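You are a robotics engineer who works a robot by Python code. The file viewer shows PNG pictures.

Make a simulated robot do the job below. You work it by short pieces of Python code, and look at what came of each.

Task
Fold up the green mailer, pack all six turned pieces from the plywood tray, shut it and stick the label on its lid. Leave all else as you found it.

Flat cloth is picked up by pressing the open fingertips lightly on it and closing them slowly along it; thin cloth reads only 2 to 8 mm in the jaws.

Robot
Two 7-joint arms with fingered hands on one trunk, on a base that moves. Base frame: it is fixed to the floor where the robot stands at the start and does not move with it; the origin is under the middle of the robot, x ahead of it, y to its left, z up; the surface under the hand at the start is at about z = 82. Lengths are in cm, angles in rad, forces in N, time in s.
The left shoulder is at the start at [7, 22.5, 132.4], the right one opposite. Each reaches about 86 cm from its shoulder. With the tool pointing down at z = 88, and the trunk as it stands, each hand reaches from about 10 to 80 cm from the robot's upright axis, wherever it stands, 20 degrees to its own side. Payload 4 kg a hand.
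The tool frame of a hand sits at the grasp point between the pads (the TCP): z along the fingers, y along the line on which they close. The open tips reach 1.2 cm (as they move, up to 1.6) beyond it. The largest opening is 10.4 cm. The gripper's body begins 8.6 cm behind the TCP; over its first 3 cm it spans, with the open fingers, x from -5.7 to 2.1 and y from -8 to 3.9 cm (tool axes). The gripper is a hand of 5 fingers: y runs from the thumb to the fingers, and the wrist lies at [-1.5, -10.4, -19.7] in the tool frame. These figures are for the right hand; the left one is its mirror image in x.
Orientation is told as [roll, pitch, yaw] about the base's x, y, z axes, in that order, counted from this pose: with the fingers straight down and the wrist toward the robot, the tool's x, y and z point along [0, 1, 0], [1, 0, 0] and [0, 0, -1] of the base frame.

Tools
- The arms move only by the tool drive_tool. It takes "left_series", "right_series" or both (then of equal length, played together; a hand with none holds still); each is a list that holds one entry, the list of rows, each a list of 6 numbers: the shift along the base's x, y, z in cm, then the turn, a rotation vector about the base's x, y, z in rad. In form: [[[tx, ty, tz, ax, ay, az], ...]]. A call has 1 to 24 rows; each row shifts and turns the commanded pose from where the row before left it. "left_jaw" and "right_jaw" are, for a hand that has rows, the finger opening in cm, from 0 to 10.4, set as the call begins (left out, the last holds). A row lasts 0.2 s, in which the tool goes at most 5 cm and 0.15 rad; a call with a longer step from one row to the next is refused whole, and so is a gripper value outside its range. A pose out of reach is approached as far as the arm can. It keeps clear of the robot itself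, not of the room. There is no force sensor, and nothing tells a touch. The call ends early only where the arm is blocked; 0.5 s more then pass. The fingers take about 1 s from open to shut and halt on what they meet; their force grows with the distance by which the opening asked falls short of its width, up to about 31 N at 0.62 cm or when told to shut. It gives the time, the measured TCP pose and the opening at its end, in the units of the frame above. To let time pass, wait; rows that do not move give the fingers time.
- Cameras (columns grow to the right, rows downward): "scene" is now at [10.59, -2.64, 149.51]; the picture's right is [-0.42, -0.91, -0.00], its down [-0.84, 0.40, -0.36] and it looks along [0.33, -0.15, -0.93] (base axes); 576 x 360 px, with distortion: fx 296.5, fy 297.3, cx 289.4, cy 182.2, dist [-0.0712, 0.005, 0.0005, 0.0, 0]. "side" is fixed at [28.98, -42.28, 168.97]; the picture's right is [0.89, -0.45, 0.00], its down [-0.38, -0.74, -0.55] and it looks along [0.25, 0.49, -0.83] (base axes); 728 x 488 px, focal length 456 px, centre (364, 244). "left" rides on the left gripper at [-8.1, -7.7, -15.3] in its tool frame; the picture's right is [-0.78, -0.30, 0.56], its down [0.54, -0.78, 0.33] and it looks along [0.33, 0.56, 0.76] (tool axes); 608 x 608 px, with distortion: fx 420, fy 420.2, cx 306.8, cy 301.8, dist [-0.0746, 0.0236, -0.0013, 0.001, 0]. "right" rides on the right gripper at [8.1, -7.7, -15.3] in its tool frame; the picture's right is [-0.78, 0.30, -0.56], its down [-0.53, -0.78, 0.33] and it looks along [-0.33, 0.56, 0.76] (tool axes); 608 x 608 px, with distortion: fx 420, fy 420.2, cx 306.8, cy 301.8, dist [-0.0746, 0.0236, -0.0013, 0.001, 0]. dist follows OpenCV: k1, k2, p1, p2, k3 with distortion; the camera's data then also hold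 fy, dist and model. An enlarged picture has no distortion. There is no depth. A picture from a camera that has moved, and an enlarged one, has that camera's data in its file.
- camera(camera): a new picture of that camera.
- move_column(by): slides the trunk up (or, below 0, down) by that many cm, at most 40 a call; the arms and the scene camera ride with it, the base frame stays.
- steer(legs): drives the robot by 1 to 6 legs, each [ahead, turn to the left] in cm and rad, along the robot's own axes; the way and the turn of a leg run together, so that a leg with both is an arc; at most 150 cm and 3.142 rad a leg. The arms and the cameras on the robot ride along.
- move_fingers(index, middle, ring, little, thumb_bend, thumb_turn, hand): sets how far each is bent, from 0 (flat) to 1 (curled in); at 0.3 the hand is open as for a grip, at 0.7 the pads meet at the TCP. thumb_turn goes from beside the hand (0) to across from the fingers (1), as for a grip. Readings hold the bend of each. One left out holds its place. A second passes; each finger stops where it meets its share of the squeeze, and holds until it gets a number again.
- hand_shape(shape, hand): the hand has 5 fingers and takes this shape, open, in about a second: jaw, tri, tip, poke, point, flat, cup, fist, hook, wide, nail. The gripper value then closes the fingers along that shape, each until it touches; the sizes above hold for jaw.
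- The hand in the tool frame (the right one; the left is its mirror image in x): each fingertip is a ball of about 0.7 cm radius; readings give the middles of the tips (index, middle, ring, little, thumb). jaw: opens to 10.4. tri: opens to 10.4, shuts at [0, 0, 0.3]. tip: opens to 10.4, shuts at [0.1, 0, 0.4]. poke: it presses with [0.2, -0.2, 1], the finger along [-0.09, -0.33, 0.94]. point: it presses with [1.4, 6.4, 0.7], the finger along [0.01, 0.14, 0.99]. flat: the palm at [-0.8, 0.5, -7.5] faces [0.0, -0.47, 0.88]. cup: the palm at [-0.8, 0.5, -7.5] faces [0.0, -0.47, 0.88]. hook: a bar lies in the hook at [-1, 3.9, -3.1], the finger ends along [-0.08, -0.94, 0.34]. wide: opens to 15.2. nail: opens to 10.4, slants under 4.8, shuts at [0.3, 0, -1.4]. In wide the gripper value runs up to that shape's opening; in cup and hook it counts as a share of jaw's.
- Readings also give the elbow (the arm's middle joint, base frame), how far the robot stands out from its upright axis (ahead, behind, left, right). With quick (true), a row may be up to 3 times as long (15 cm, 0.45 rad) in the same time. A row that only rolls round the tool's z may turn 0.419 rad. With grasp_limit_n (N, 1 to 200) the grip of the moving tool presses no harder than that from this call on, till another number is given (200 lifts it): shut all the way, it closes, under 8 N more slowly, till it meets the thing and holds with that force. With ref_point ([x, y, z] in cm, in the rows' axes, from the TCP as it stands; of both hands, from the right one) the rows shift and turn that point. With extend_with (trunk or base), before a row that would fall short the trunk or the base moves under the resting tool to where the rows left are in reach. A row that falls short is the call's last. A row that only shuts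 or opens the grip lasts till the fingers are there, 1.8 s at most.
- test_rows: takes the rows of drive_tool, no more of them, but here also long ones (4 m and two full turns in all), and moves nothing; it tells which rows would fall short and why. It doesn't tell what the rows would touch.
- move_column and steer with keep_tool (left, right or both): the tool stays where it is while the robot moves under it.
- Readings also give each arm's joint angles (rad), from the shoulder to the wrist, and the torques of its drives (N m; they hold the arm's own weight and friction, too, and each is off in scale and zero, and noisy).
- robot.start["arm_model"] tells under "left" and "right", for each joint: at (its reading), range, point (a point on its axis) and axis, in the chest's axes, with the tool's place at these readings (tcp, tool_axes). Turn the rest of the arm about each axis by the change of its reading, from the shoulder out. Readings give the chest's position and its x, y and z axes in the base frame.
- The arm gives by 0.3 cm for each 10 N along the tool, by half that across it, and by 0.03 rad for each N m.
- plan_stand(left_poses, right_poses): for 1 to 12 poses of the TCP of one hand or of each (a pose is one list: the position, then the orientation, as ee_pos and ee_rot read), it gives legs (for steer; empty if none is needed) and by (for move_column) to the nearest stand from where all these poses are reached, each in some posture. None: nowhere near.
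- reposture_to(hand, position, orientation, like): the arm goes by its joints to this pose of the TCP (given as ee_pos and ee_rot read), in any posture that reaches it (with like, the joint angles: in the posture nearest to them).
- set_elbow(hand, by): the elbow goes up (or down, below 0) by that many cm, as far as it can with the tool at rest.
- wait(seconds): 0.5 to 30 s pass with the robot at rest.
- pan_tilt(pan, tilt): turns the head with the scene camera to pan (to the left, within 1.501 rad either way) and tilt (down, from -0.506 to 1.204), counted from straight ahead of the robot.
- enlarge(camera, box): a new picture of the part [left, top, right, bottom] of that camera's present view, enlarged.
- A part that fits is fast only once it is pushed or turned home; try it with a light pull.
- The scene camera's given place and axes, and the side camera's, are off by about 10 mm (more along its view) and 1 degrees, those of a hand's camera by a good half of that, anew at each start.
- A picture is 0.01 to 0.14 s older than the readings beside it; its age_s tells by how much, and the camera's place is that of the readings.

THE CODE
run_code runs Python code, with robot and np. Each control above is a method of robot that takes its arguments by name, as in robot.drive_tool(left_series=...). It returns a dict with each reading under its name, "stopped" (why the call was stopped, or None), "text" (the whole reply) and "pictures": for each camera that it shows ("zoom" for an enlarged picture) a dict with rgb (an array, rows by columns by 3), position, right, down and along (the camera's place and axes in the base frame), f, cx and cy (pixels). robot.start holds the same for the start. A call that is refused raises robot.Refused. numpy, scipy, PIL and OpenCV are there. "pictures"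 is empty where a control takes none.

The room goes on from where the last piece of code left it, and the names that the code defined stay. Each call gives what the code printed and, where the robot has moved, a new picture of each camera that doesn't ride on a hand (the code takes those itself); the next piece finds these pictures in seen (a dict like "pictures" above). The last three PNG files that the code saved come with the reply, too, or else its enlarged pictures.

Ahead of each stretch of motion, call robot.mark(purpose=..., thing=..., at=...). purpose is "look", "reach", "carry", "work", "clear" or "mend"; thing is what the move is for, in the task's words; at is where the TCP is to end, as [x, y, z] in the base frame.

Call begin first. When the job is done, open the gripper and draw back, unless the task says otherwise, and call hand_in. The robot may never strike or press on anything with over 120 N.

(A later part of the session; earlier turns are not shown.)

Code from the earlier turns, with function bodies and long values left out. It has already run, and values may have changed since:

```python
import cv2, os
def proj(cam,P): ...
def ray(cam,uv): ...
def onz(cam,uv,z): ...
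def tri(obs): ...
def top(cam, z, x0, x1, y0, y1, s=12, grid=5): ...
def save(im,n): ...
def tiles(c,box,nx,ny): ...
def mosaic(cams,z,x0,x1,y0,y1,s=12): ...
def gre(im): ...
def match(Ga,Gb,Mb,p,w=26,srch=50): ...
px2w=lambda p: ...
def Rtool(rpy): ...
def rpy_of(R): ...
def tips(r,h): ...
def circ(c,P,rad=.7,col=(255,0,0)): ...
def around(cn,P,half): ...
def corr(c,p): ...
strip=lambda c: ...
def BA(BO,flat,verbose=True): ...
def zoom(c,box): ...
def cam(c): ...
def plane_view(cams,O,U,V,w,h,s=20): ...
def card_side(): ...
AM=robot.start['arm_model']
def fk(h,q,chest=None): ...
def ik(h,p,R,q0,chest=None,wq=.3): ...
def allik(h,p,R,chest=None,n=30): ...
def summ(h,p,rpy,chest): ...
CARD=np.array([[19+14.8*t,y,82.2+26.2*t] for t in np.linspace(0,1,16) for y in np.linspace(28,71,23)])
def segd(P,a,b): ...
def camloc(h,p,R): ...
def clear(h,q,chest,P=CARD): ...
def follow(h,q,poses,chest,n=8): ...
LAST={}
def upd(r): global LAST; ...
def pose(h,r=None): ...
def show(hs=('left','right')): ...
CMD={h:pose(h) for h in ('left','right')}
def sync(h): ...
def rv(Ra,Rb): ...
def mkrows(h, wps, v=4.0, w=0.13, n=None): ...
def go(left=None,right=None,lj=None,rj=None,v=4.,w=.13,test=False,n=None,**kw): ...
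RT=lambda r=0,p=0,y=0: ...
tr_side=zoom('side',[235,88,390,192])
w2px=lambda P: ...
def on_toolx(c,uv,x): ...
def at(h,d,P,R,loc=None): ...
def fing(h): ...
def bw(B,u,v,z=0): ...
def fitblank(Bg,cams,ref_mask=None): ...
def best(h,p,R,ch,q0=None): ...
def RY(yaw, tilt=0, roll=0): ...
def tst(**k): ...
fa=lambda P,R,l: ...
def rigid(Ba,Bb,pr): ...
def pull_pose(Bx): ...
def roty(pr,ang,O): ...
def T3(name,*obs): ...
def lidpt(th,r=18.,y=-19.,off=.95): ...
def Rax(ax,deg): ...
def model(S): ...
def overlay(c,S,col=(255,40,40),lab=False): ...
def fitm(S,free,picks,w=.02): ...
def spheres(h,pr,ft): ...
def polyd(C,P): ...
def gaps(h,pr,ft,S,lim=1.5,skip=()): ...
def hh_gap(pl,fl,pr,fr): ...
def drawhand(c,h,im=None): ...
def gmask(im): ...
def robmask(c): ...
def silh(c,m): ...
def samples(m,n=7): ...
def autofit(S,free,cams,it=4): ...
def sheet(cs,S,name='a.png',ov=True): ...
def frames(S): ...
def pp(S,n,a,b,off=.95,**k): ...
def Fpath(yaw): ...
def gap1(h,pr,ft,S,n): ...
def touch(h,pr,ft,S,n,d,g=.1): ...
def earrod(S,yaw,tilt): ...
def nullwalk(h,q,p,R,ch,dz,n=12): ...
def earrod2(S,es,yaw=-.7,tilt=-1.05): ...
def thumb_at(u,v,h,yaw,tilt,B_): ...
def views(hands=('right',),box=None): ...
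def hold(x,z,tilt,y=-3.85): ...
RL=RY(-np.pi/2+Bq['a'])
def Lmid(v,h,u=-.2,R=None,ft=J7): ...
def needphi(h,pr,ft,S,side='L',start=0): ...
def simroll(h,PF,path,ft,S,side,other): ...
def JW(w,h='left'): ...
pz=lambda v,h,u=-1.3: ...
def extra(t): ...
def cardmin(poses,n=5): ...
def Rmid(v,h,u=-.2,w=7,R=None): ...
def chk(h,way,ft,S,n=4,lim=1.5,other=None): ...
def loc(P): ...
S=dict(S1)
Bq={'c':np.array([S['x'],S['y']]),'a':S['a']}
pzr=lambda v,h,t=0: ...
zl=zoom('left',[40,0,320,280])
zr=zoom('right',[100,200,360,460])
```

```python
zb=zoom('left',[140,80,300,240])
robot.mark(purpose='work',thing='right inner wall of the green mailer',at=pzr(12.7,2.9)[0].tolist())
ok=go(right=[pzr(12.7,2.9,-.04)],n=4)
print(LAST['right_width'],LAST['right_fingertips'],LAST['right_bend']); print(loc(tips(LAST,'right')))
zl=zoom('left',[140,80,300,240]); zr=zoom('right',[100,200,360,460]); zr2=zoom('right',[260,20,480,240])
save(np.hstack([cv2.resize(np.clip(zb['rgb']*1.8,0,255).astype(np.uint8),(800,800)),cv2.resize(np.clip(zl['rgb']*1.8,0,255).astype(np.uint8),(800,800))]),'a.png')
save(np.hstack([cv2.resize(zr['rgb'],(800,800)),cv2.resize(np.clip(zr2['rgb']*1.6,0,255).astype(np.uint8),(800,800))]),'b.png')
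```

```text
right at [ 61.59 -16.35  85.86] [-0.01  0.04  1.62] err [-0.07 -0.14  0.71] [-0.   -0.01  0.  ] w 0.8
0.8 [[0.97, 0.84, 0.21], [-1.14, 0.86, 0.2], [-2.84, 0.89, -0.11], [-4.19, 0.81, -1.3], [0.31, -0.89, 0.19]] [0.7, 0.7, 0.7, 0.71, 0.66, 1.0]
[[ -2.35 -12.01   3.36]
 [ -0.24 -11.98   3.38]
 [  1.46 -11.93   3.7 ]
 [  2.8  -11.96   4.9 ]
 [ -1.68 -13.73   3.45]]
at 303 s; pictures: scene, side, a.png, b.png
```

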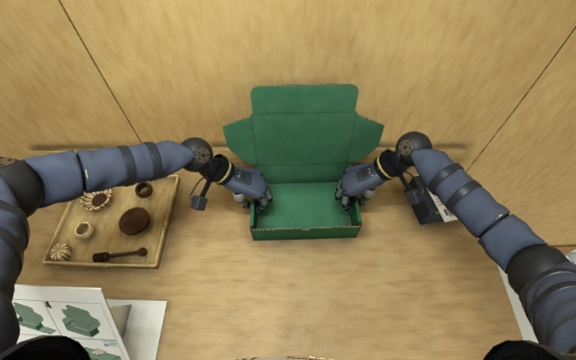

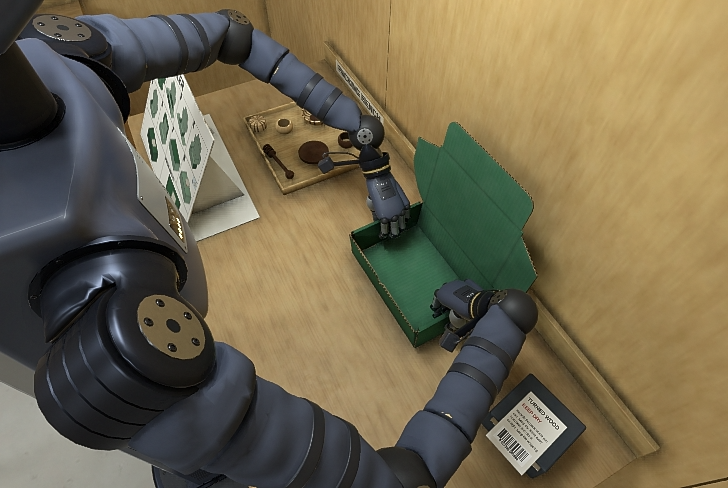

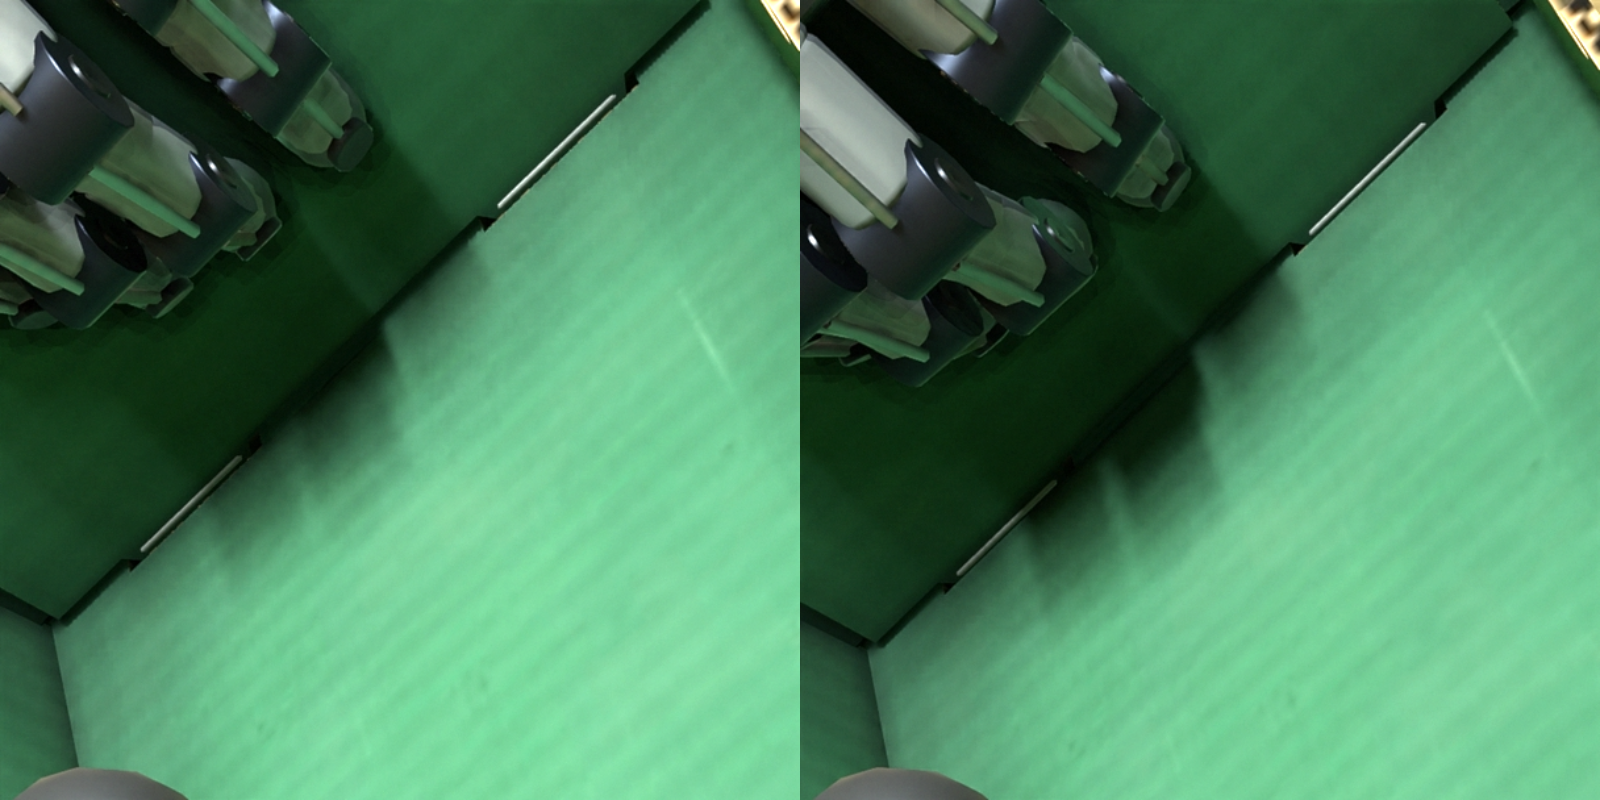

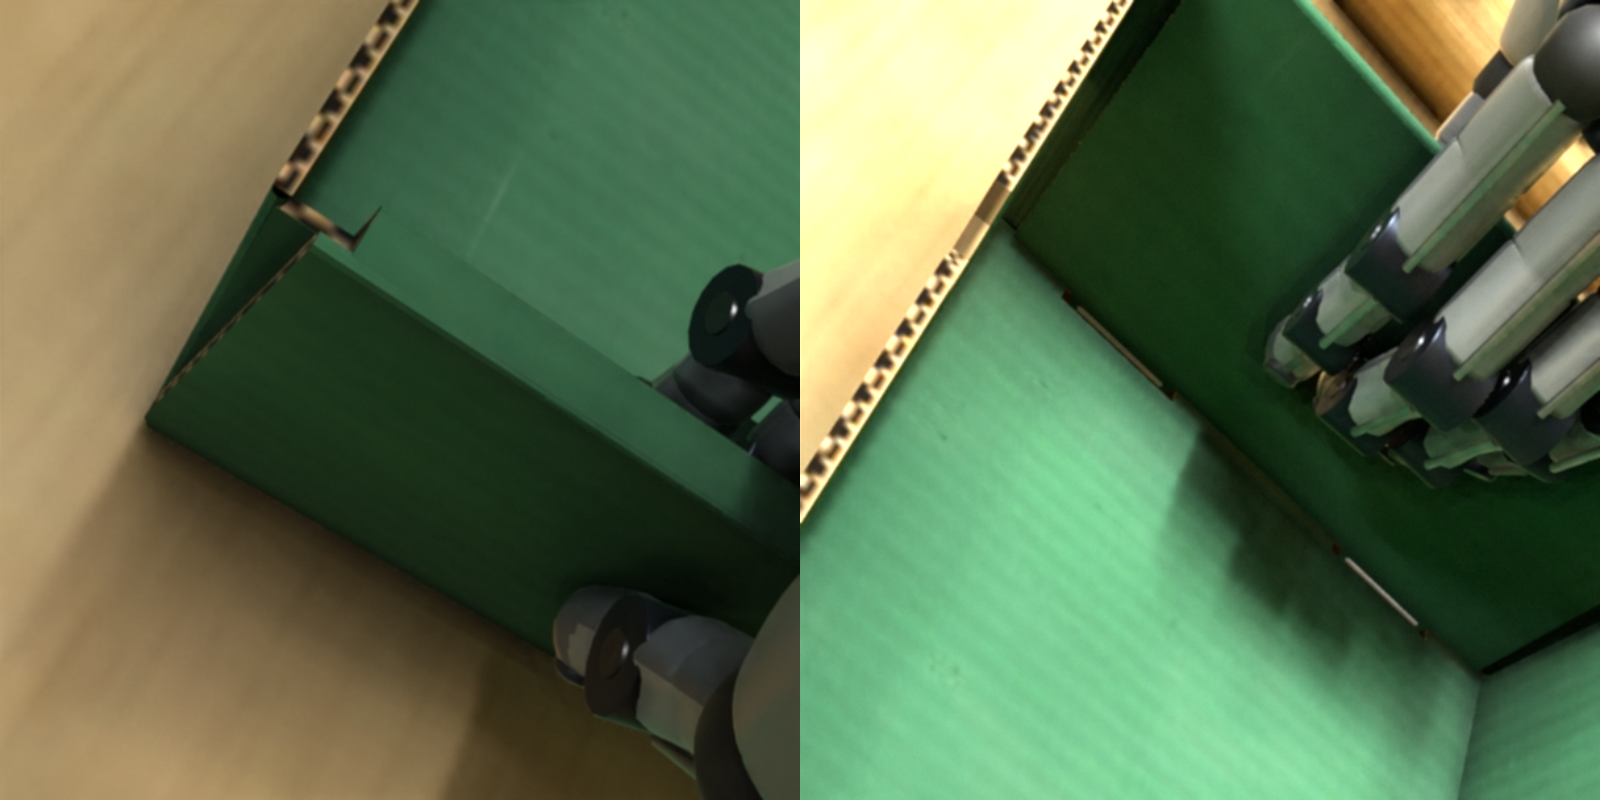

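```python
def tabz(cn_,u,v,r=26):
    c=cam(cn_); p=proj(c,np.array([bw(Bq,u,v,0)]))[0]; z=zoom(cn_,[p[0]-r,p[1]-r,p[0]+r,p[1]+r]); return z
def br(im,g=.6): return (255*(im/255.)**g).astype(np.uint8)
TZ=[tabz('left',-4.57,-12.3,30),tabz('left',4.57,-12.3,30),tabz('right',-4.57,12.3,30),tabz('right',4.57,12.3,30)]
save(np.vstack([np.hstack([br(z['rgb']) for z in TZ[:2]]),np.hstack([br(z['rgb']) for z in TZ[2:]])]),'a.png')
```

```text
at 303 s; pictures: a.png
```

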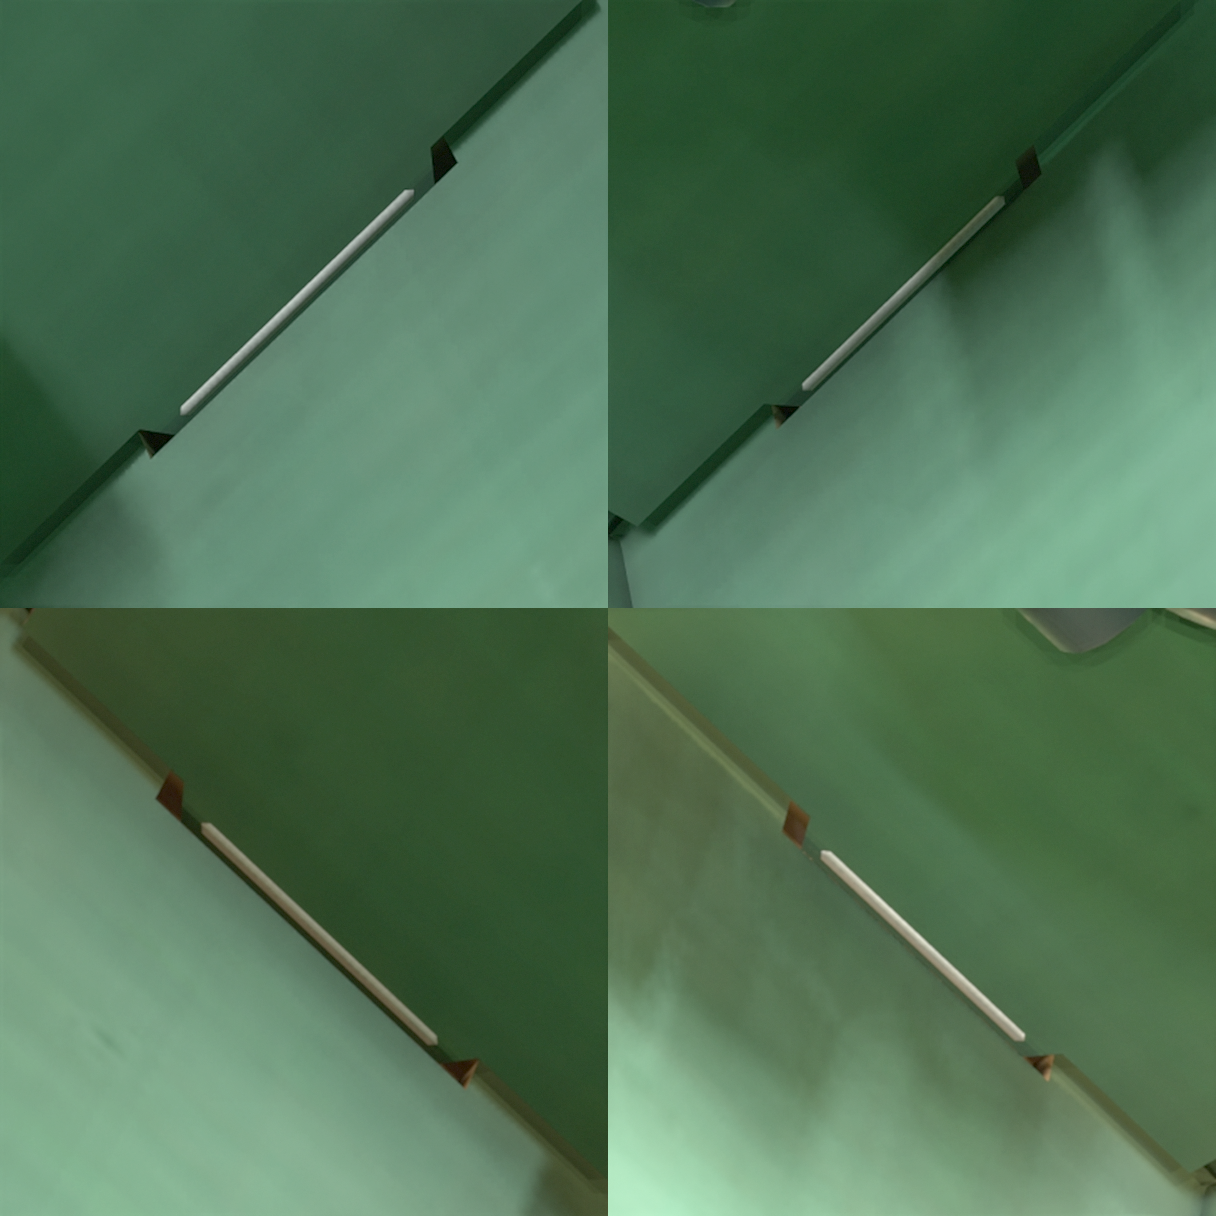

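```python
robot.mark(purpose='clear',thing='green mailer',at=pzr(12.7,3.8)[0].tolist())
pl=pose('left')[0]
go(left=[(CMD['left'][0]+[0,0,.2],RL)],right=[pzr(12.7,3.7,0)],lj=3.5,rj=3.5,n=3)
TZ=[tabz('left',-4.57,-12.3,30),tabz('left',4.57,-12.3,30),tabz('right',-4.57,12.3,30),tabz('right',4.57,12.3,30)]
save(np.vstack([np.hstack([br(z['rgb']) for z in TZ[:2]]),np.hstack([br(z['rgb']) for z in TZ[2:]])]),'b.png')
V=views(('left','right')); S.update(SR=90,pR=90,iR=90)
S=autofit(S,['K','Ld','x','y','a','F','SR','SL'],V); sheet(V,S,ov=False)
print(extra(LAST['text']))
```

```text
left at [60.77  9.28 86.14] [ 0.   -0.   -1.56] err [ 0.47 -0.11  0.19] [-0. -0.  0.] w 3.12
right at [ 61.55 -16.38  85.9 ] [-0.    0.    1.61] err [-0.11 -0.17 -0.05] [-0.   -0.   -0.01] w 3.14
{'K': 86.1, 'Ld': -2.1, 'x': 62.48, 'y': -3.44, 'a': 0.037, 'F': 86.4, 'SR': 88.8, 'SL': 89.2} n 476 med 0.07
['stands out: [56.6, 27.0, 47.6, 47.2]']
at 304 s; pictures: scene, side, b.png, a.png, h_a.png
```

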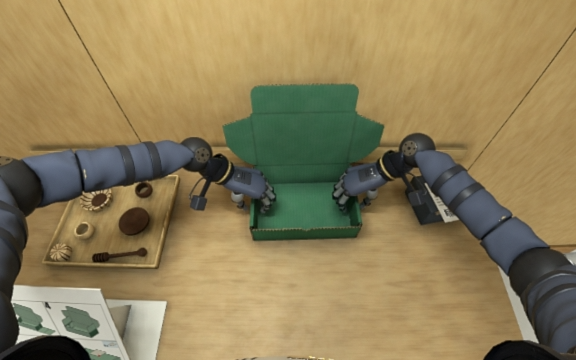

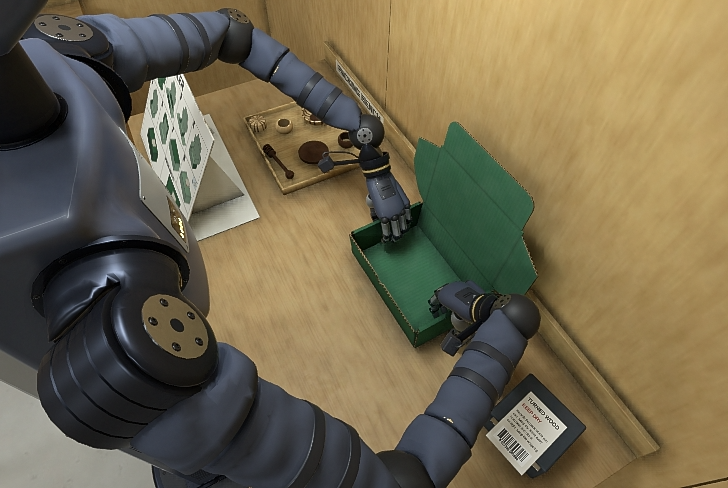

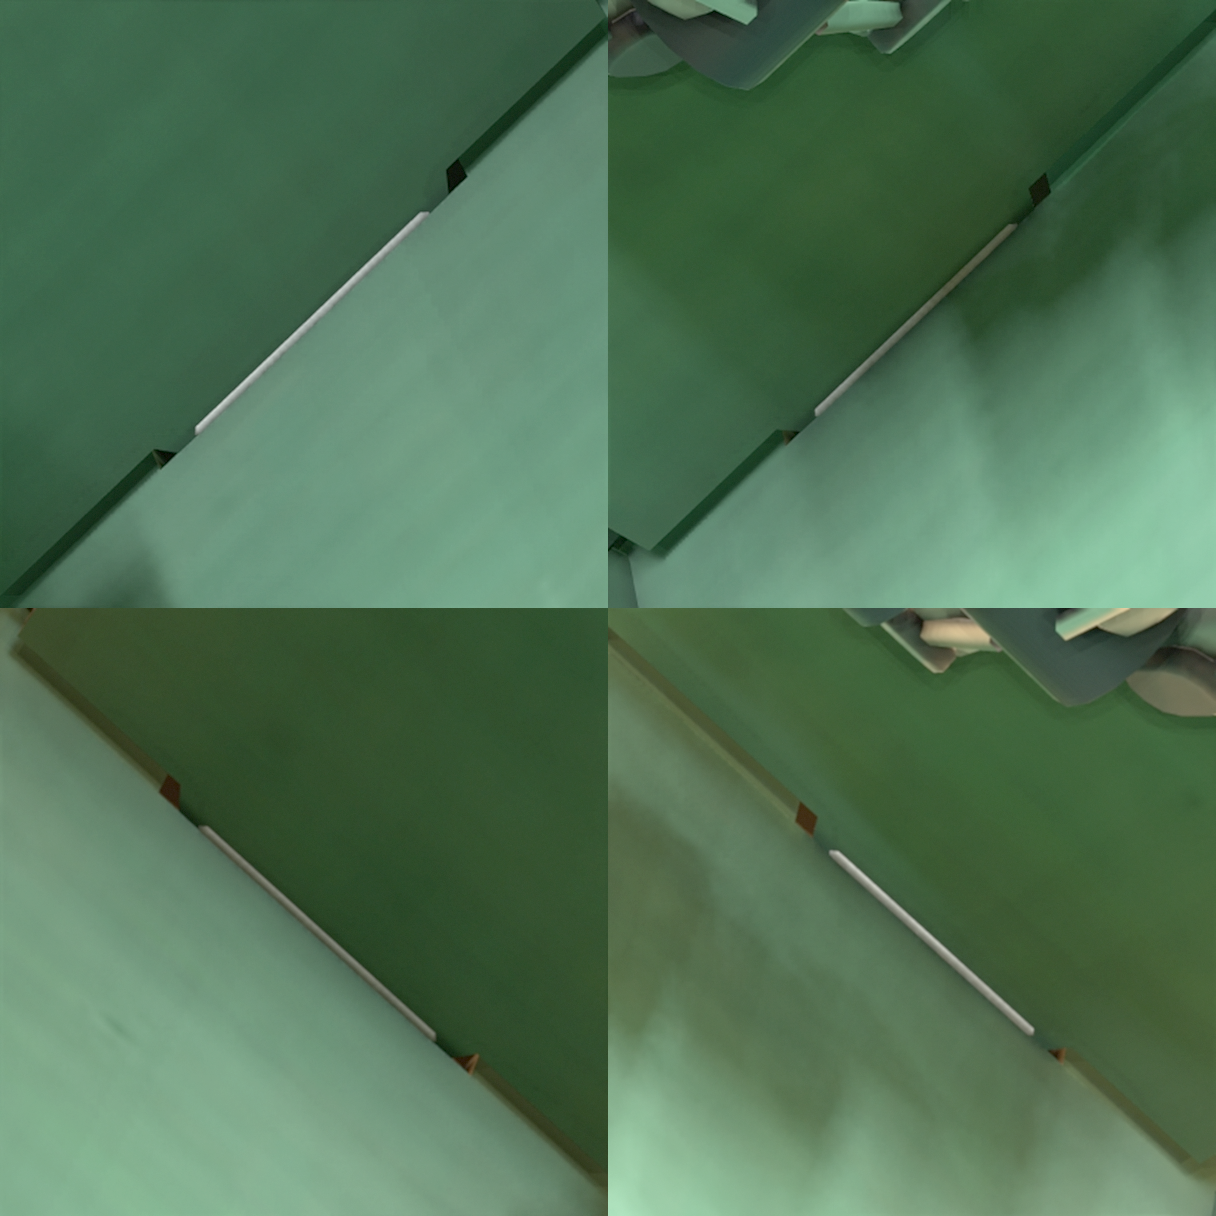

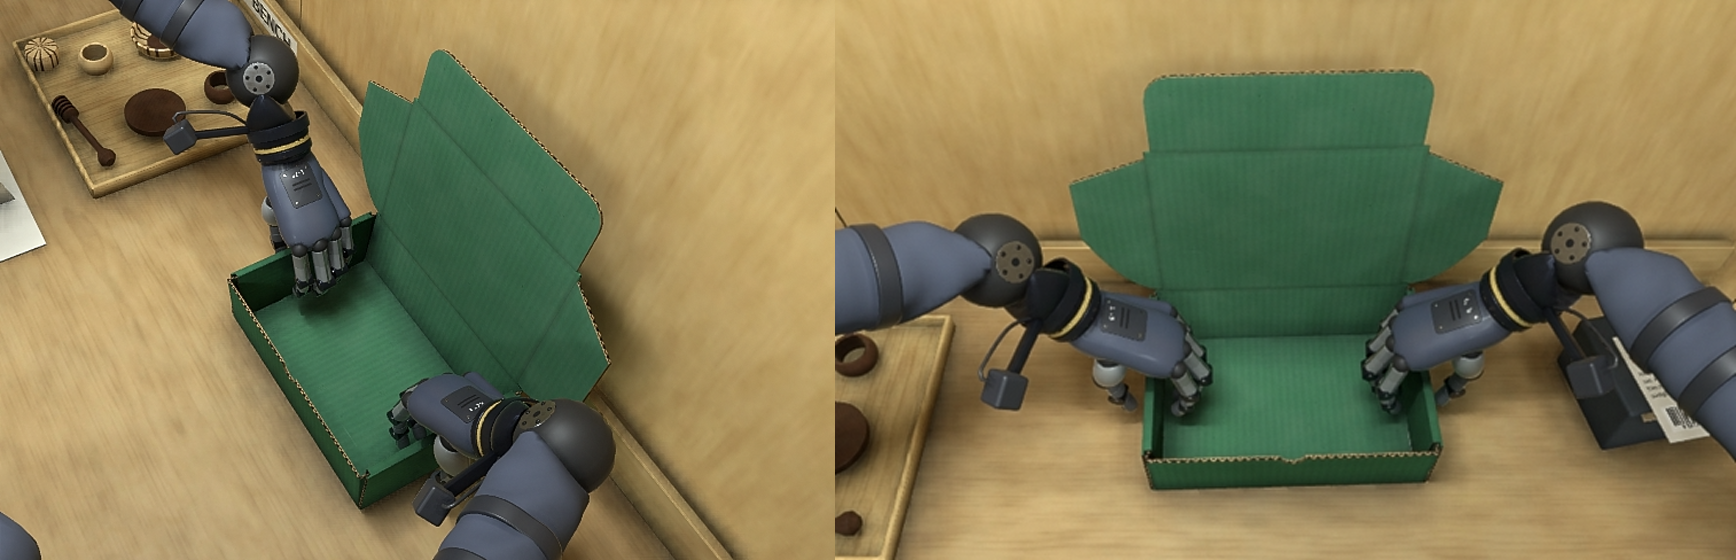

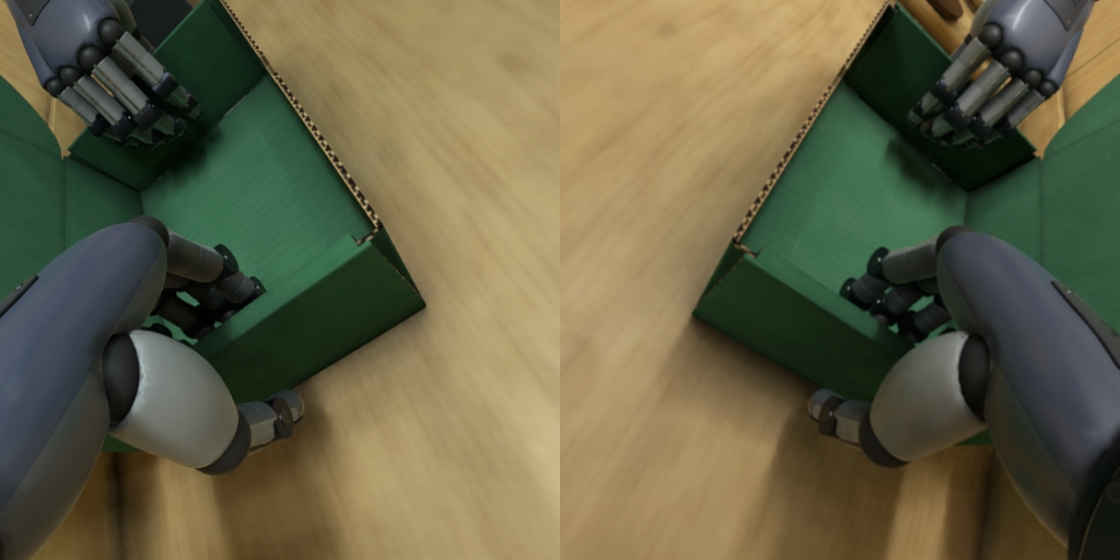

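```python
Bq={'c':np.array([S['x'],S['y']]),'a':S['a']}
t_scene=zoom('scene',[40,168,190,274]); t_side=zoom('side',[238,84,386,198])
up=lambda im,k:cv2.resize(im,None,fx=k,fy=k,interpolation=cv2.INTER_CUBIC)
save(up(t_scene['rgb'],2),'a.png'); save(up(t_side['rgb'],2),'b.png'); save(up(tr_side['rgb'],2),'c.png')
print(t_scene['rgb'].shape,t_side['rgb'].shape,tr_side['rgb'].shape)
```

```text
(358, 576, 3) (488, 728, 3) (488, 728, 3)
at 304 s; pictures: a.png, b.png, c.png
```

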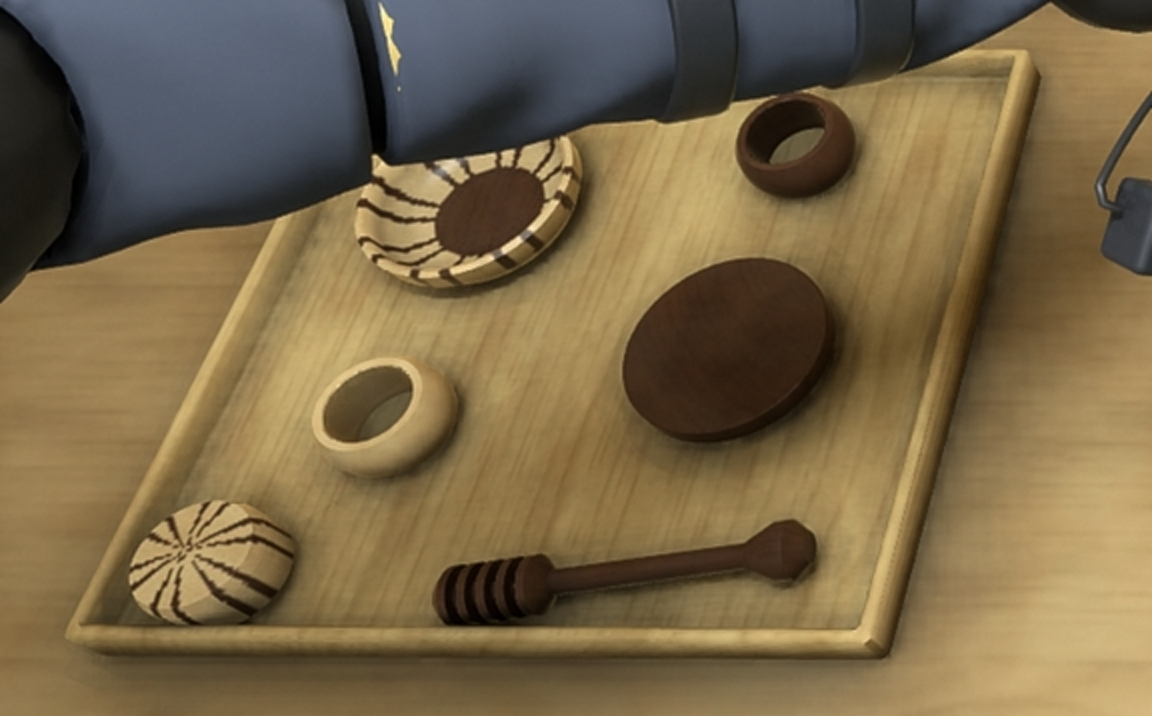

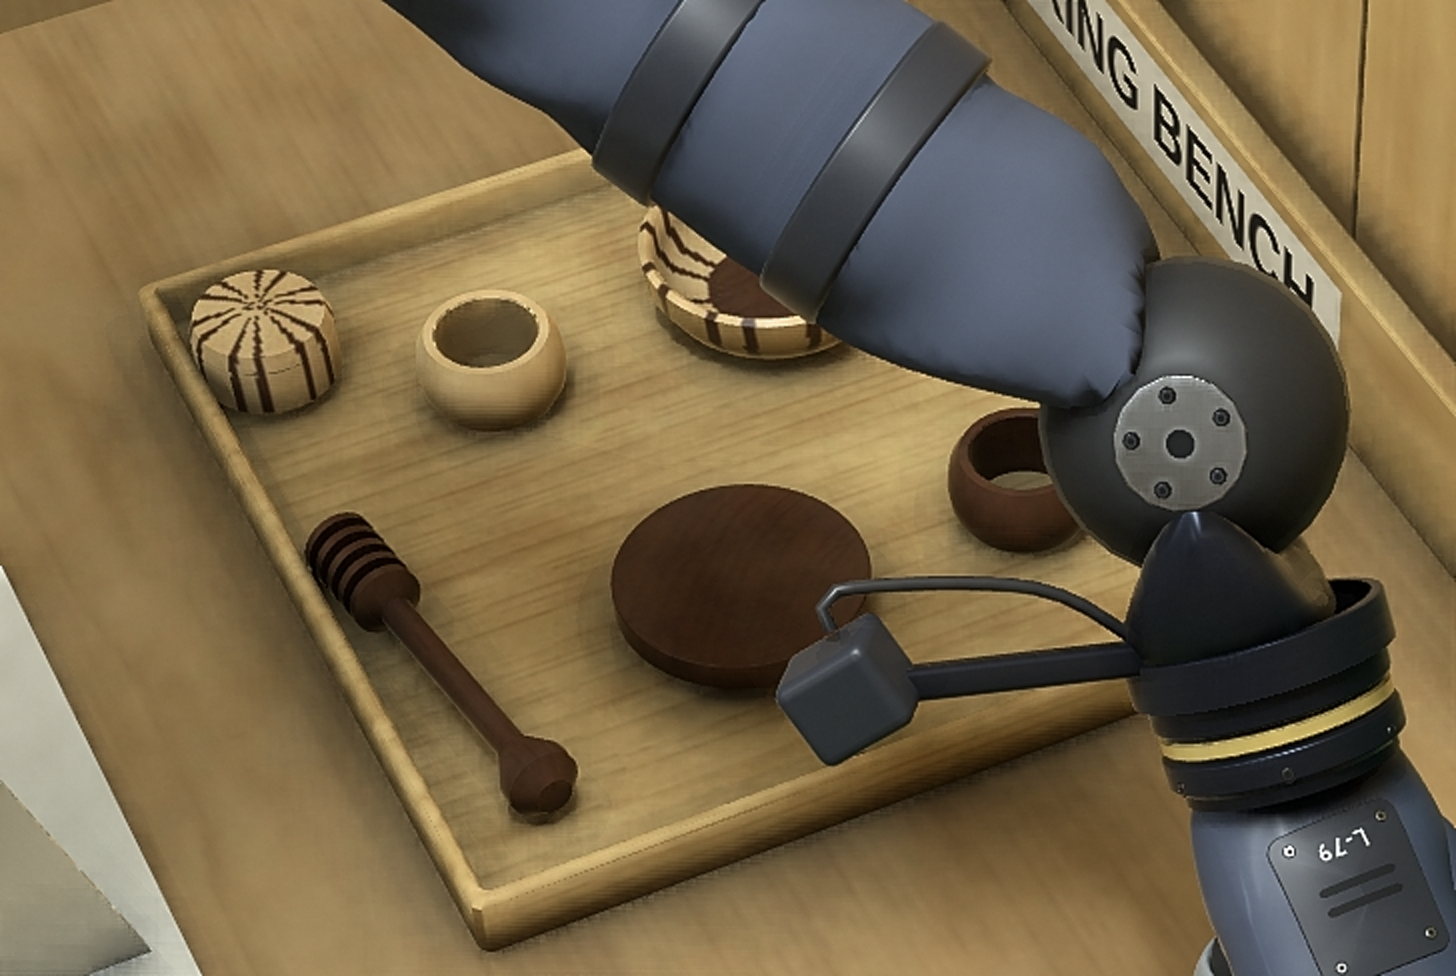

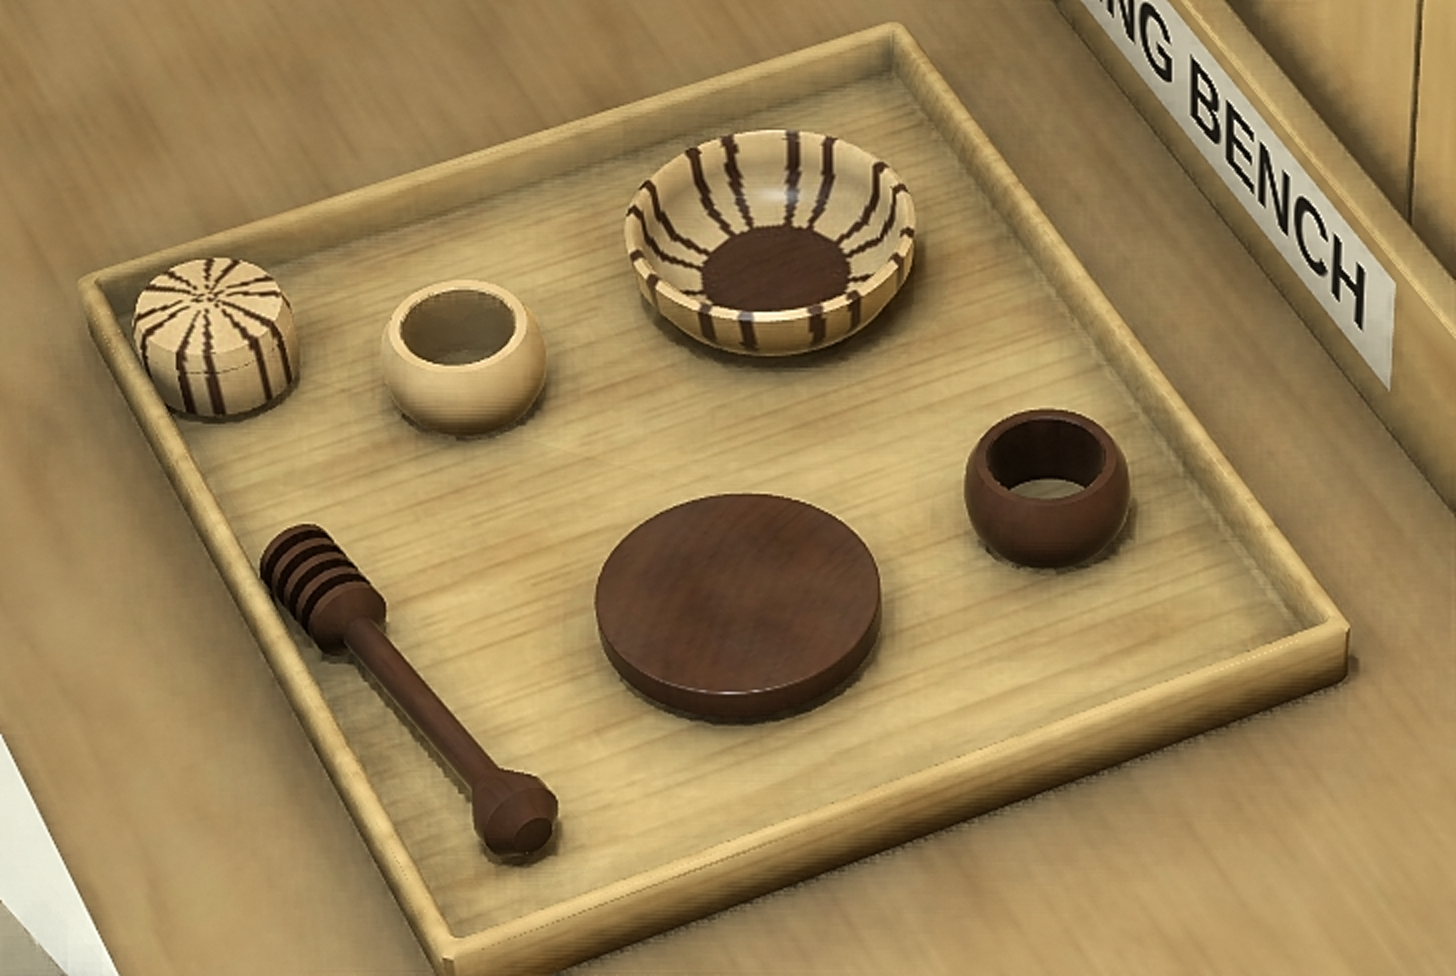

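```python
from scipy.optimize import least_squares
h2=lambda p:(np.array(p,float)+.5)/2-.5
def fitc(name,obs,x0):
    def f(x):
        o=[]
        for c,pts in obs:
            for p in pts:
                P=onz(c,h2(p),x[2]); o.append(np.hypot(P[0]-x[0],P[1]-x[1])-x[3])
        return o
    s=least_squares(f,x0); print(name,s.x.round(2),np.abs(s.fun).max().round(2)); return s.x
PC={}
PC['disc']=fitc('disc',[(tr_side,[(595,597),(745,493),(881,595),(742,692)]),(t_scene,[(622,367),(757,258),(828,320),(700,436)])],[57,41,84,4])
PC['dring']=fitc('dark ring hole',[(tr_side,[(986,453),(1106,453),(1047,416),(1047,497)]),(t_scene,[(746,148),(824,118),(795,98),(775,166)])],[67,41,85,1.7])
PC['lring']=fitc('light ring hole',[(tr_side,[(399,326),(515,325),(457,288),(457,365)]),(t_scene,[(322,418),(413,386),(385,365),(350,443)])],[54,53,85,1.7])
PC['bowl']=fitc('bowl rim',[(tr_side,[(625,225),(914,228),(772,129),(772,322)]),(t_scene,[(355,222),(425,281),(576,175),(520,243)])],[64,54,85,4])
for n_,a_,b_ in [('pot',(207,297),(187,549)),('knob',(516,812),(782,552)),('head',(322,587),(493,590)),('trFL',(88,282),(77,630)),('trFR',(450,947),(876,641)),('trBR',(1338,627),(1025,58))]:
    PC[n_]=T3(n_,(tr_side,h2(a_)),(t_scene,h2(b_)))
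print('trBL',onz(tr_side,h2((895,32)),PC['trBR'][2]))
def wid(c,a,b,z): return np.linalg.norm(onz(c,h2(a),z)-onz(c,h2(b),z)).round(2)
print('widths dring',wid(tr_side,(964,490),(1131,490),84),'lring',wid(tr_side,(381,362),(548,362),84),'pot',wid(tr_side,(133,330),(299,338),85),'shaft',wid(tr_side,(412,712),(442,697),83.5),'knob',wid(tr_side,(474,820),(558,802),83.5),'head',wid(tr_side,(283,610),(358,567),83.5))
# bottom of disc: front-most bottom point
for z in (82.2,82.4,82.6,82.8): 
    P=onz(tr_side,h2((742,719)),z); print(z,np.hypot(*(P[:2]-PC['disc'][:2])).round(2))
print('dipper ends',onz(tr_side,h2((528,838)),83.6),onz(tr_side,h2((290,545)),83.7))
```

```text
disc [57.93 41.64 83.54  4.  ] 0.08
dark ring hole [67.51 41.53 84.7   1.69] 0.07
light ring hole [54.69 54.34 84.51  1.68] 0.07
bowl rim [64.57 54.27 84.61  4.33] 0.18
pot [48.51 58.3  84.96] [0.07 0.07]
knob [49.31 36.94 83.17] [0.03 0.03]
head [47.71 47.52 83.07] [0.04 0.04]
trFL [45.89 62.16 83.57] [0.06 0.06]
trFR [45.5  31.69 84.82] [0.18 0.18]
trBR [72.04 32.41 83.97] [0.06 0.06]
trBL [71.92 61.5  83.97]
widths dring 4.75 lring 4.85 pot 4.84 shaft 0.95 knob 2.3 head 2.56
82.2 3.63
82.4 3.83
82.6 4.02
82.8 4.22
dipper ends [49.18 35.55 83.6 ] [47.32 48.81 83.7 ]
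at 304 s; pictures: none, as the robot has not moved
```

```python
print(np.array(AM['left']['range']).round(2).tolist()); print(CARD.shape,CARD.min(0),CARD.max(0))
G0={'disc':(57.8,41.4,83.3),'dring':(67.4,41.3,84),'lring':(54.5,54,84),'bowl':(64.5,54,84.3),'pot':(48.4,58,84.3),'dip':(48.4,42.3,83.7)}
q0=np.array(LAST['left_joint angles']); lo_,hi_=np.array(AM['left']['range']).T
import time; t0=time.time()
for dz in (0,6):
    ch=np.array(LAST['chest position'])+[0,0,dz]
    print('dz',dz)
    for n_,P in G0.items():
        row=[]
        for yaw in (.15,-.4,-.8,-1.2,-1.57):
            o=follow('left',q0,[(np.array([58,25,98.]),RY(-1.2)),(np.array(P)+[0,0,10],RY(yaw)),(np.array(P),RY(yaw))],ch,3)
            q,e,a=o[-1]; row.append('%.2f: c%.1f e%.1f m%.2f'%(yaw,min(clear('left',x[0],ch) for x in o),e,np.minimum(q-lo_,hi_-q).min()))
        print(n_,' | '.join(row))
print(time.time()-t0)
```

```text
[[-1.15, 2.97], [-0.4, 2.57], [-2.57, 2.57], [0.03, 2.51], [-2.86, 2.86], [-2.01, 2.01], [-3.0, 3.0]]
(368, 3) [19.  28.  82.2] [ 33.8  71.  108.4]
dz 0
disc 0.15: c1.2 e0.0 m0.81 | -0.40: c2.7 e0.0 m0.67 | -0.80: c3.1 e0.0 m0.49 | -1.20: c4.6 e0.0 m0.44 | -1.57: c5.9 e0.0 m0.51
dring 0.15: c5.3 e0.0 m0.97 | -0.40: c6.5 e0.0 m0.86 | -0.80: c6.2 e0.0 m0.55 | -1.20: c6.3 e0.0 m0.50 | -1.57: c7.5 e0.3 m0.09
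lring 0.15: c-0.2 e0.0 m0.81 | -0.40: c0.6 e0.0 m0.05 | -0.80: c2.1 e0.0 m0.08 | -1.20: c3.6 e0.0 m0.23 | -1.57: c4.9 e0.0 m0.39
bowl 0.15: c5.2 e0.0 m0.76 | -0.40: c4.6 e0.0 m0.37 | -0.80: c5.3 e0.0 m0.31 | -1.20: c5.9 e1.1 m0.09 | -1.57: c6.9 e2.3 m0.09
pot 0.15: c-4.0 e0.0 m0.58 | -0.40: c-3.9 e0.0 m0.19 | -0.80: c-1.4 e0.0 m0.02 | -1.20: c1.2 e0.0 m0.07 | -1.57: c2.9 e0.0 m0.29
dip 0.15: c-3.8 e0.0 m0.51 | -0.40: c-3.4 e0.0 m0.74 | -0.80: c-1.3 e0.0 m0.21 | -1.20: c1.0 e0.0 m0.32 | -1.57: c2.9 e0.0 m0.46
dz 6
disc 0.15: c1.2 e0.0 m1.00 | -0.40: c5.1 e0.0 m0.45 | -0.80: c4.0 e0.0 m0.39 | -1.20: c5.8 e0.0 m0.39 | -1.57: c7.5 e0.0 m0.48
dring 0.15: c6.0 e0.0 m1.13 | -0.40: c7.4 e0.0 m0.78 | -0.80: c7.9 e0.0 m0.47 | -1.20: c9.1 e0.3 m0.09 | -1.57: c10.1 e1.6 m0.09
lring 0.15: c-0.0 e0.0 m1.20 | -0.40: c1.0 e0.0 m0.02 | -0.80: c2.8 e0.0 m0.05 | -1.20: c4.8 e0.0 m0.22 | -1.57: c6.6 e0.8 m0.09
bowl 0.15: c7.0 e0.0 m0.76 | -0.40: c5.9 e0.0 m0.29 | -0.80: c7.6 e0.9 m0.09 | -1.20: c8.6 e2.5 m0.09 | -1.57: c9.5 e3.6 m0.09
pot 0.15: c-3.5 e0.0 m0.02 | -0.40: c-3.4 e0.0 m0.10 | -0.80: c-0.9 e0.0 m0.02 | -1.20: c1.7 e0.0 m0.06 | -1.57: c3.8 e0.5 m0.09
dip 0.15: c-3.6 e0.0 m0.78 | -0.40: c-3.3 e0.0 m0.93 | -0.80: c-0.8 e0.0 m0.06 | -1.20: c1.6 e0.0 m0.23 | -1.57: c3.7 e0.0 m0.41
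46.37455701828003
at 304 s; pictures: none, as the robot has not moved
```

```python
def rod(a,t):
    K=np.array([[0,-a[2],a[1]],[a[2],0,-a[0]],[-a[1],a[0],0]]); return np.eye(3)+np.sin(t)*K+(1-np.cos(t))*K@K
AMn={h:dict(P=np.array(AM[h]['point'],float),A=np.array([np.array(a)/np.linalg.norm(a) for a in AM[h]['axis']]),at=np.array(AM[h]['at']),tcp=np.array(AM[h]['tcp']),ta=np.array(AM[h]['tool_axes']).T,rg=np.array(AM[h]['range'])) for h in ('left','right')}
def fk2(h,q,ch):
    m=AMn[h]; R=np.eye(3); t=np.array(ch,float); pts=np.zeros((7,3)); ax=np.zeros((7,3))
    for i in range(7):
        p=m['P'][i]; pts[i]=R@p+t; ax[i]=R@m['A'][i]; Ri=rod(m['A'][i],q[i]-m['at'][i]); t=t+R@(p-Ri@p); R=R@Ri
    return R@m['tcp']+t,R@m['ta'],pts,ax
def logR(R):
    w=np.array([R[2,1]-R[1,2],R[0,2]-R[2,0],R[1,0]-R[0,1]])/2; s=np.linalg.norm(w); c=(np.trace(R)-1)/2
    return w*(np.arctan2(s,c)/s) if s>1e-9 else w
def ik2(h,p,R,q,ch,it=12):
    q=np.array(q,float); lo,hi=AMn[h]['rg'].T
    for k in range(it):
        P,RR,pts,ax=fk2(h,q,ch); e=np.r_[p-P,20*logR(R@RR.T)]
        if np.abs(e).max()<.02: break
        J=np.vstack([np.cross(ax,P-pts).T,20*ax.T]); fr_=np.ones(7)
        for _ in range(2):
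            Jf=J*fr_; dq=Jf.T@np.linalg.solve(Jf@Jf.T+1.0*np.eye(6),e); bad=((q+dq<lo+.05)&(dq<0))|((q+dq>hi-.05)&(dq>0))
            if not bad.any(): break
            fr_[bad]=0
        q=np.clip(q+dq*min(1,.3/max(np.abs(dq).max(),1e-9)),lo+.05,hi-.05)
    P,RR,pts,ax=fk2(h,q,ch); return q,np.linalg.norm(p-P),np.linalg.norm(logR(R@RR.T))
def follow2(h,q,poses,ch,n=6):
    out=[]; p0,Rr,_,_=fk2(h,q,ch)
    for p,R in poses:
        p=np.array(p,float); w=logR(R@Rr.T); an=np.linalg.norm(w)
        for t in np.linspace(0,1,n+1)[1:]:
            q,e,a=ik2(h,p0+(p-p0)*t,(rod(w/an,an*t) if an>1e-6 else np.eye(3))@Rr,q,ch); out.append((q,e,a))
        p0,Rr=p,R
    return out
def clear2(q,ch):
    p,R,pts,_=fk2('left',q,ch); P=CARD
    return min(segd(P,pts[1],pts[3])-5.8,segd(P,pts[3],pts[5])-5,segd(P,pts[5],p+R@np.array([0,0,-8]))-5,np.linalg.norm(P-camloc('left',p,R),axis=1).min()-2.8)
t0=time.time()
for dz in (0,5):
  ch=np.array(LAST['chest position'])+[0,0,dz]; print('dz',dz)
  for n_,yaws,tilts in [('pot',(-1.57,-1.9,-2.3),(0,-.2)),('dip',(-2.99,-2.7,.15),(0,-.25,-.5)),('lring',(-1.57,-2.),(0,-.15)),('disc',(-1.57,-2.),(0,)),('dring',(-1.2,-1.57),(0,-.15)),('bowl',(-.8,-1.2,-1.57),(0,-.15))]:
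    P=np.array(G0[n_])
    for tl_ in tilts:
        row=[]
        for yaw in yaws:
            o=follow2('left',q0,[(np.array([58,25,98.]),RY((yaw-1.57)/2)),(P+[0,0,10],RY(yaw,tl_)),(P,RY(yaw,tl_))],ch,6)
            q,e,a=o[-1]; row.append('%.2f: c%.1f e%.1f m%.2f j6 %.1f j7 %.1f'%(yaw,min(clear2(x[0],ch) for x in o),e,np.minimum(q-lo_,hi_-q).min(),q[5],q[6]))
        print(n_,tl_,' | '.join(row))
print(time.time()-t0)
```

```text
dz 0
pot 0 -1.57: c2.9 e0.0 m0.30 j6 -1.4 j7 -2.4 | -1.90: c4.2 e0.0 m0.32 j6 -1.6 j7 -2.7 | -2.30: c5.3 e0.0 m0.05 j6 -1.6 j7 -3.0
pot -0.2 -1.57: c3.8 e0.0 m0.51 j6 -1.1 j7 -2.2 | -1.90: c4.7 e0.0 m0.55 j6 -1.2 j7 -2.5 | -2.30: c5.6 e0.0 m0.28 j6 -1.3 j7 -2.7
dip 0 -2.99: c7.4 e0.0 m0.26 j6 -1.5 j7 -2.7 | -2.70: c6.9 e0.0 m0.40 j6 -1.4 j7 -2.6 | 0.15: c-3.8 e0.0 m0.49 j6 -0.6 j7 1.9
dip -0.25 -2.99: c6.2 e0.0 m0.41 j6 -1.2 j7 -2.6 | -2.70: c6.0 e0.0 m0.59 j6 -1.2 j7 -2.4 | 0.15: c0.5 e0.0 m0.54 j6 -0.6 j7 1.3
dip -0.5 -2.99: c3.9 e0.0 m0.59 j6 -1.0 j7 -2.4 | -2.70: c4.1 e0.0 m0.68 j6 -0.9 j7 -2.2 | 0.15: c4.2 e0.0 m0.54 j6 -0.7 j7 0.8
lring 0 -1.57: c4.9 e0.0 m0.39 j6 -1.4 j7 -2.3 | -2.00: c5.4 e0.2 m0.13 j6 -1.7 j7 -2.7
lring -0.15 -1.57: c5.8 e0.0 m0.53 j6 -1.2 j7 -2.2 | -2.00: c6.8 e0.0 m0.51 j6 -1.4 j7 -2.5
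disc 0 -1.57: c5.9 e0.0 m0.50 j6 -1.1 j7 -2.0 | -2.00: c6.8 e0.0 m0.64 j6 -1.4 j7 -2.3
dring 0 -1.20: c6.5 e0.0 m0.47 j6 -1.0 j7 -1.8 | -1.57: c7.5 e0.3 m0.19 j6 -1.4 j7 -2.2
dring -0.15 -1.20: c7.8 e0.0 m0.65 j6 -1.0 j7 -1.6 | -1.57: c8.1 e0.0 m0.48 j6 -1.2 j7 -2.0
bowl 0 -0.80: c5.6 e0.0 m0.25 j6 -1.0 j7 -1.7 | -1.20: c5.9 e1.2 m0.20 j6 -1.3 j7 -2.1 | -1.57: c6.8 e2.5 m0.32 j6 -1.3 j7 -2.3
bowl -0.15 -0.80: c7.1 e0.0 m0.46 j6 -0.9 j7 -1.5 | -1.20: c6.8 e0.5 m0.19 j6 -1.2 j7 -2.0 | -1.57: c7.4 e1.3 m0.11 j6 -1.4 j7 -2.3
dz 5
pot 0 -1.57: c3.7 e0.4 m0.25 j6 -1.4 j7 -2.6 | -1.90: c5.3 e0.7 m0.19 j6 -1.5 j7 -2.8 | -2.30: c5.4 e0.9 m0.05 j6 -1.6 j7 -3.0
pot -0.2 -1.57: c3.8 e0.0 m0.44 j6 -1.1 j7 -2.3 | -1.90: c5.6 e0.0 m0.43 j6 -1.2 j7 -2.6 | -2.30: c6.8 e0.0 m0.18 j6 -1.3 j7 -2.8
dip 0 -2.99: c9.2 e0.0 m0.18 j6 -1.4 j7 -2.8 | -2.70: c8.5 e0.0 m0.31 j6 -1.4 j7 -2.7 | 0.15: c-3.4 e0.0 m0.74 j6 -0.6 j7 2.0
dip -0.25 -2.99: c7.8 e0.0 m0.36 j6 -1.1 j7 -2.6 | -2.70: c7.5 e0.0 m0.53 j6 -1.1 j7 -2.5 | 0.15: c1.1 e0.0 m0.69 j6 -0.5 j7 1.4
dip -0.5 -2.99: c5.1 e0.0 m0.58 j6 -0.9 j7 -2.4 | -2.70: c5.4 e0.0 m0.66 j6 -0.8 j7 -2.2 | 0.15: c5.2 e0.0 m0.61 j6 -0.6 j7 0.8
lring 0 -1.57: c6.3 e0.6 m0.13 j6 -1.4 j7 -2.5 | -2.00: c7.7 e1.3 m0.13 j6 -1.5 j7 -2.8
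lring -0.15 -1.57: c7.1 e0.0 m0.49 j6 -1.2 j7 -2.3 | -2.00: c8.2 e0.0 m0.28 j6 -1.4 j7 -2.7
disc 0 -1.57: c7.3 e0.0 m0.48 j6 -1.1 j7 -2.1 | -2.00: c8.5 e0.0 m0.47 j6 -1.4 j7 -2.5
dring 0 -1.20: c8.7 e0.1 m0.09 j6 -1.2 j7 -2.0 | -1.57: c9.6 e1.4 m0.19 j6 -1.3 j7 -2.2
dring -0.15 -1.20: c9.6 e0.0 m0.44 j6 -1.0 j7 -1.7 | -1.57: c10.3 e0.5 m0.10 j6 -1.2 j7 -2.2
bowl 0 -0.80: c7.2 e0.7 m0.13 j6 -1.1 j7 -1.9 | -1.20: c8.2 e2.3 m0.19 j6 -1.2 j7 -2.1 | -1.57: c9.3 e3.7 m0.37 j6 -1.2 j7 -2.3
bowl -0.15 -0.80: c8.4 e0.4 m0.22 j6 -1.0 j7 -1.7 | -1.20: c8.9 e1.5 m0.19 j6 -1.1 j7 -2.0 | -1.57: c9.7 e2.6 m0.35 j6 -1.2 j7 -2.2
3.525886058807373
at 304 s; pictures: none, as the robot has not moved
```

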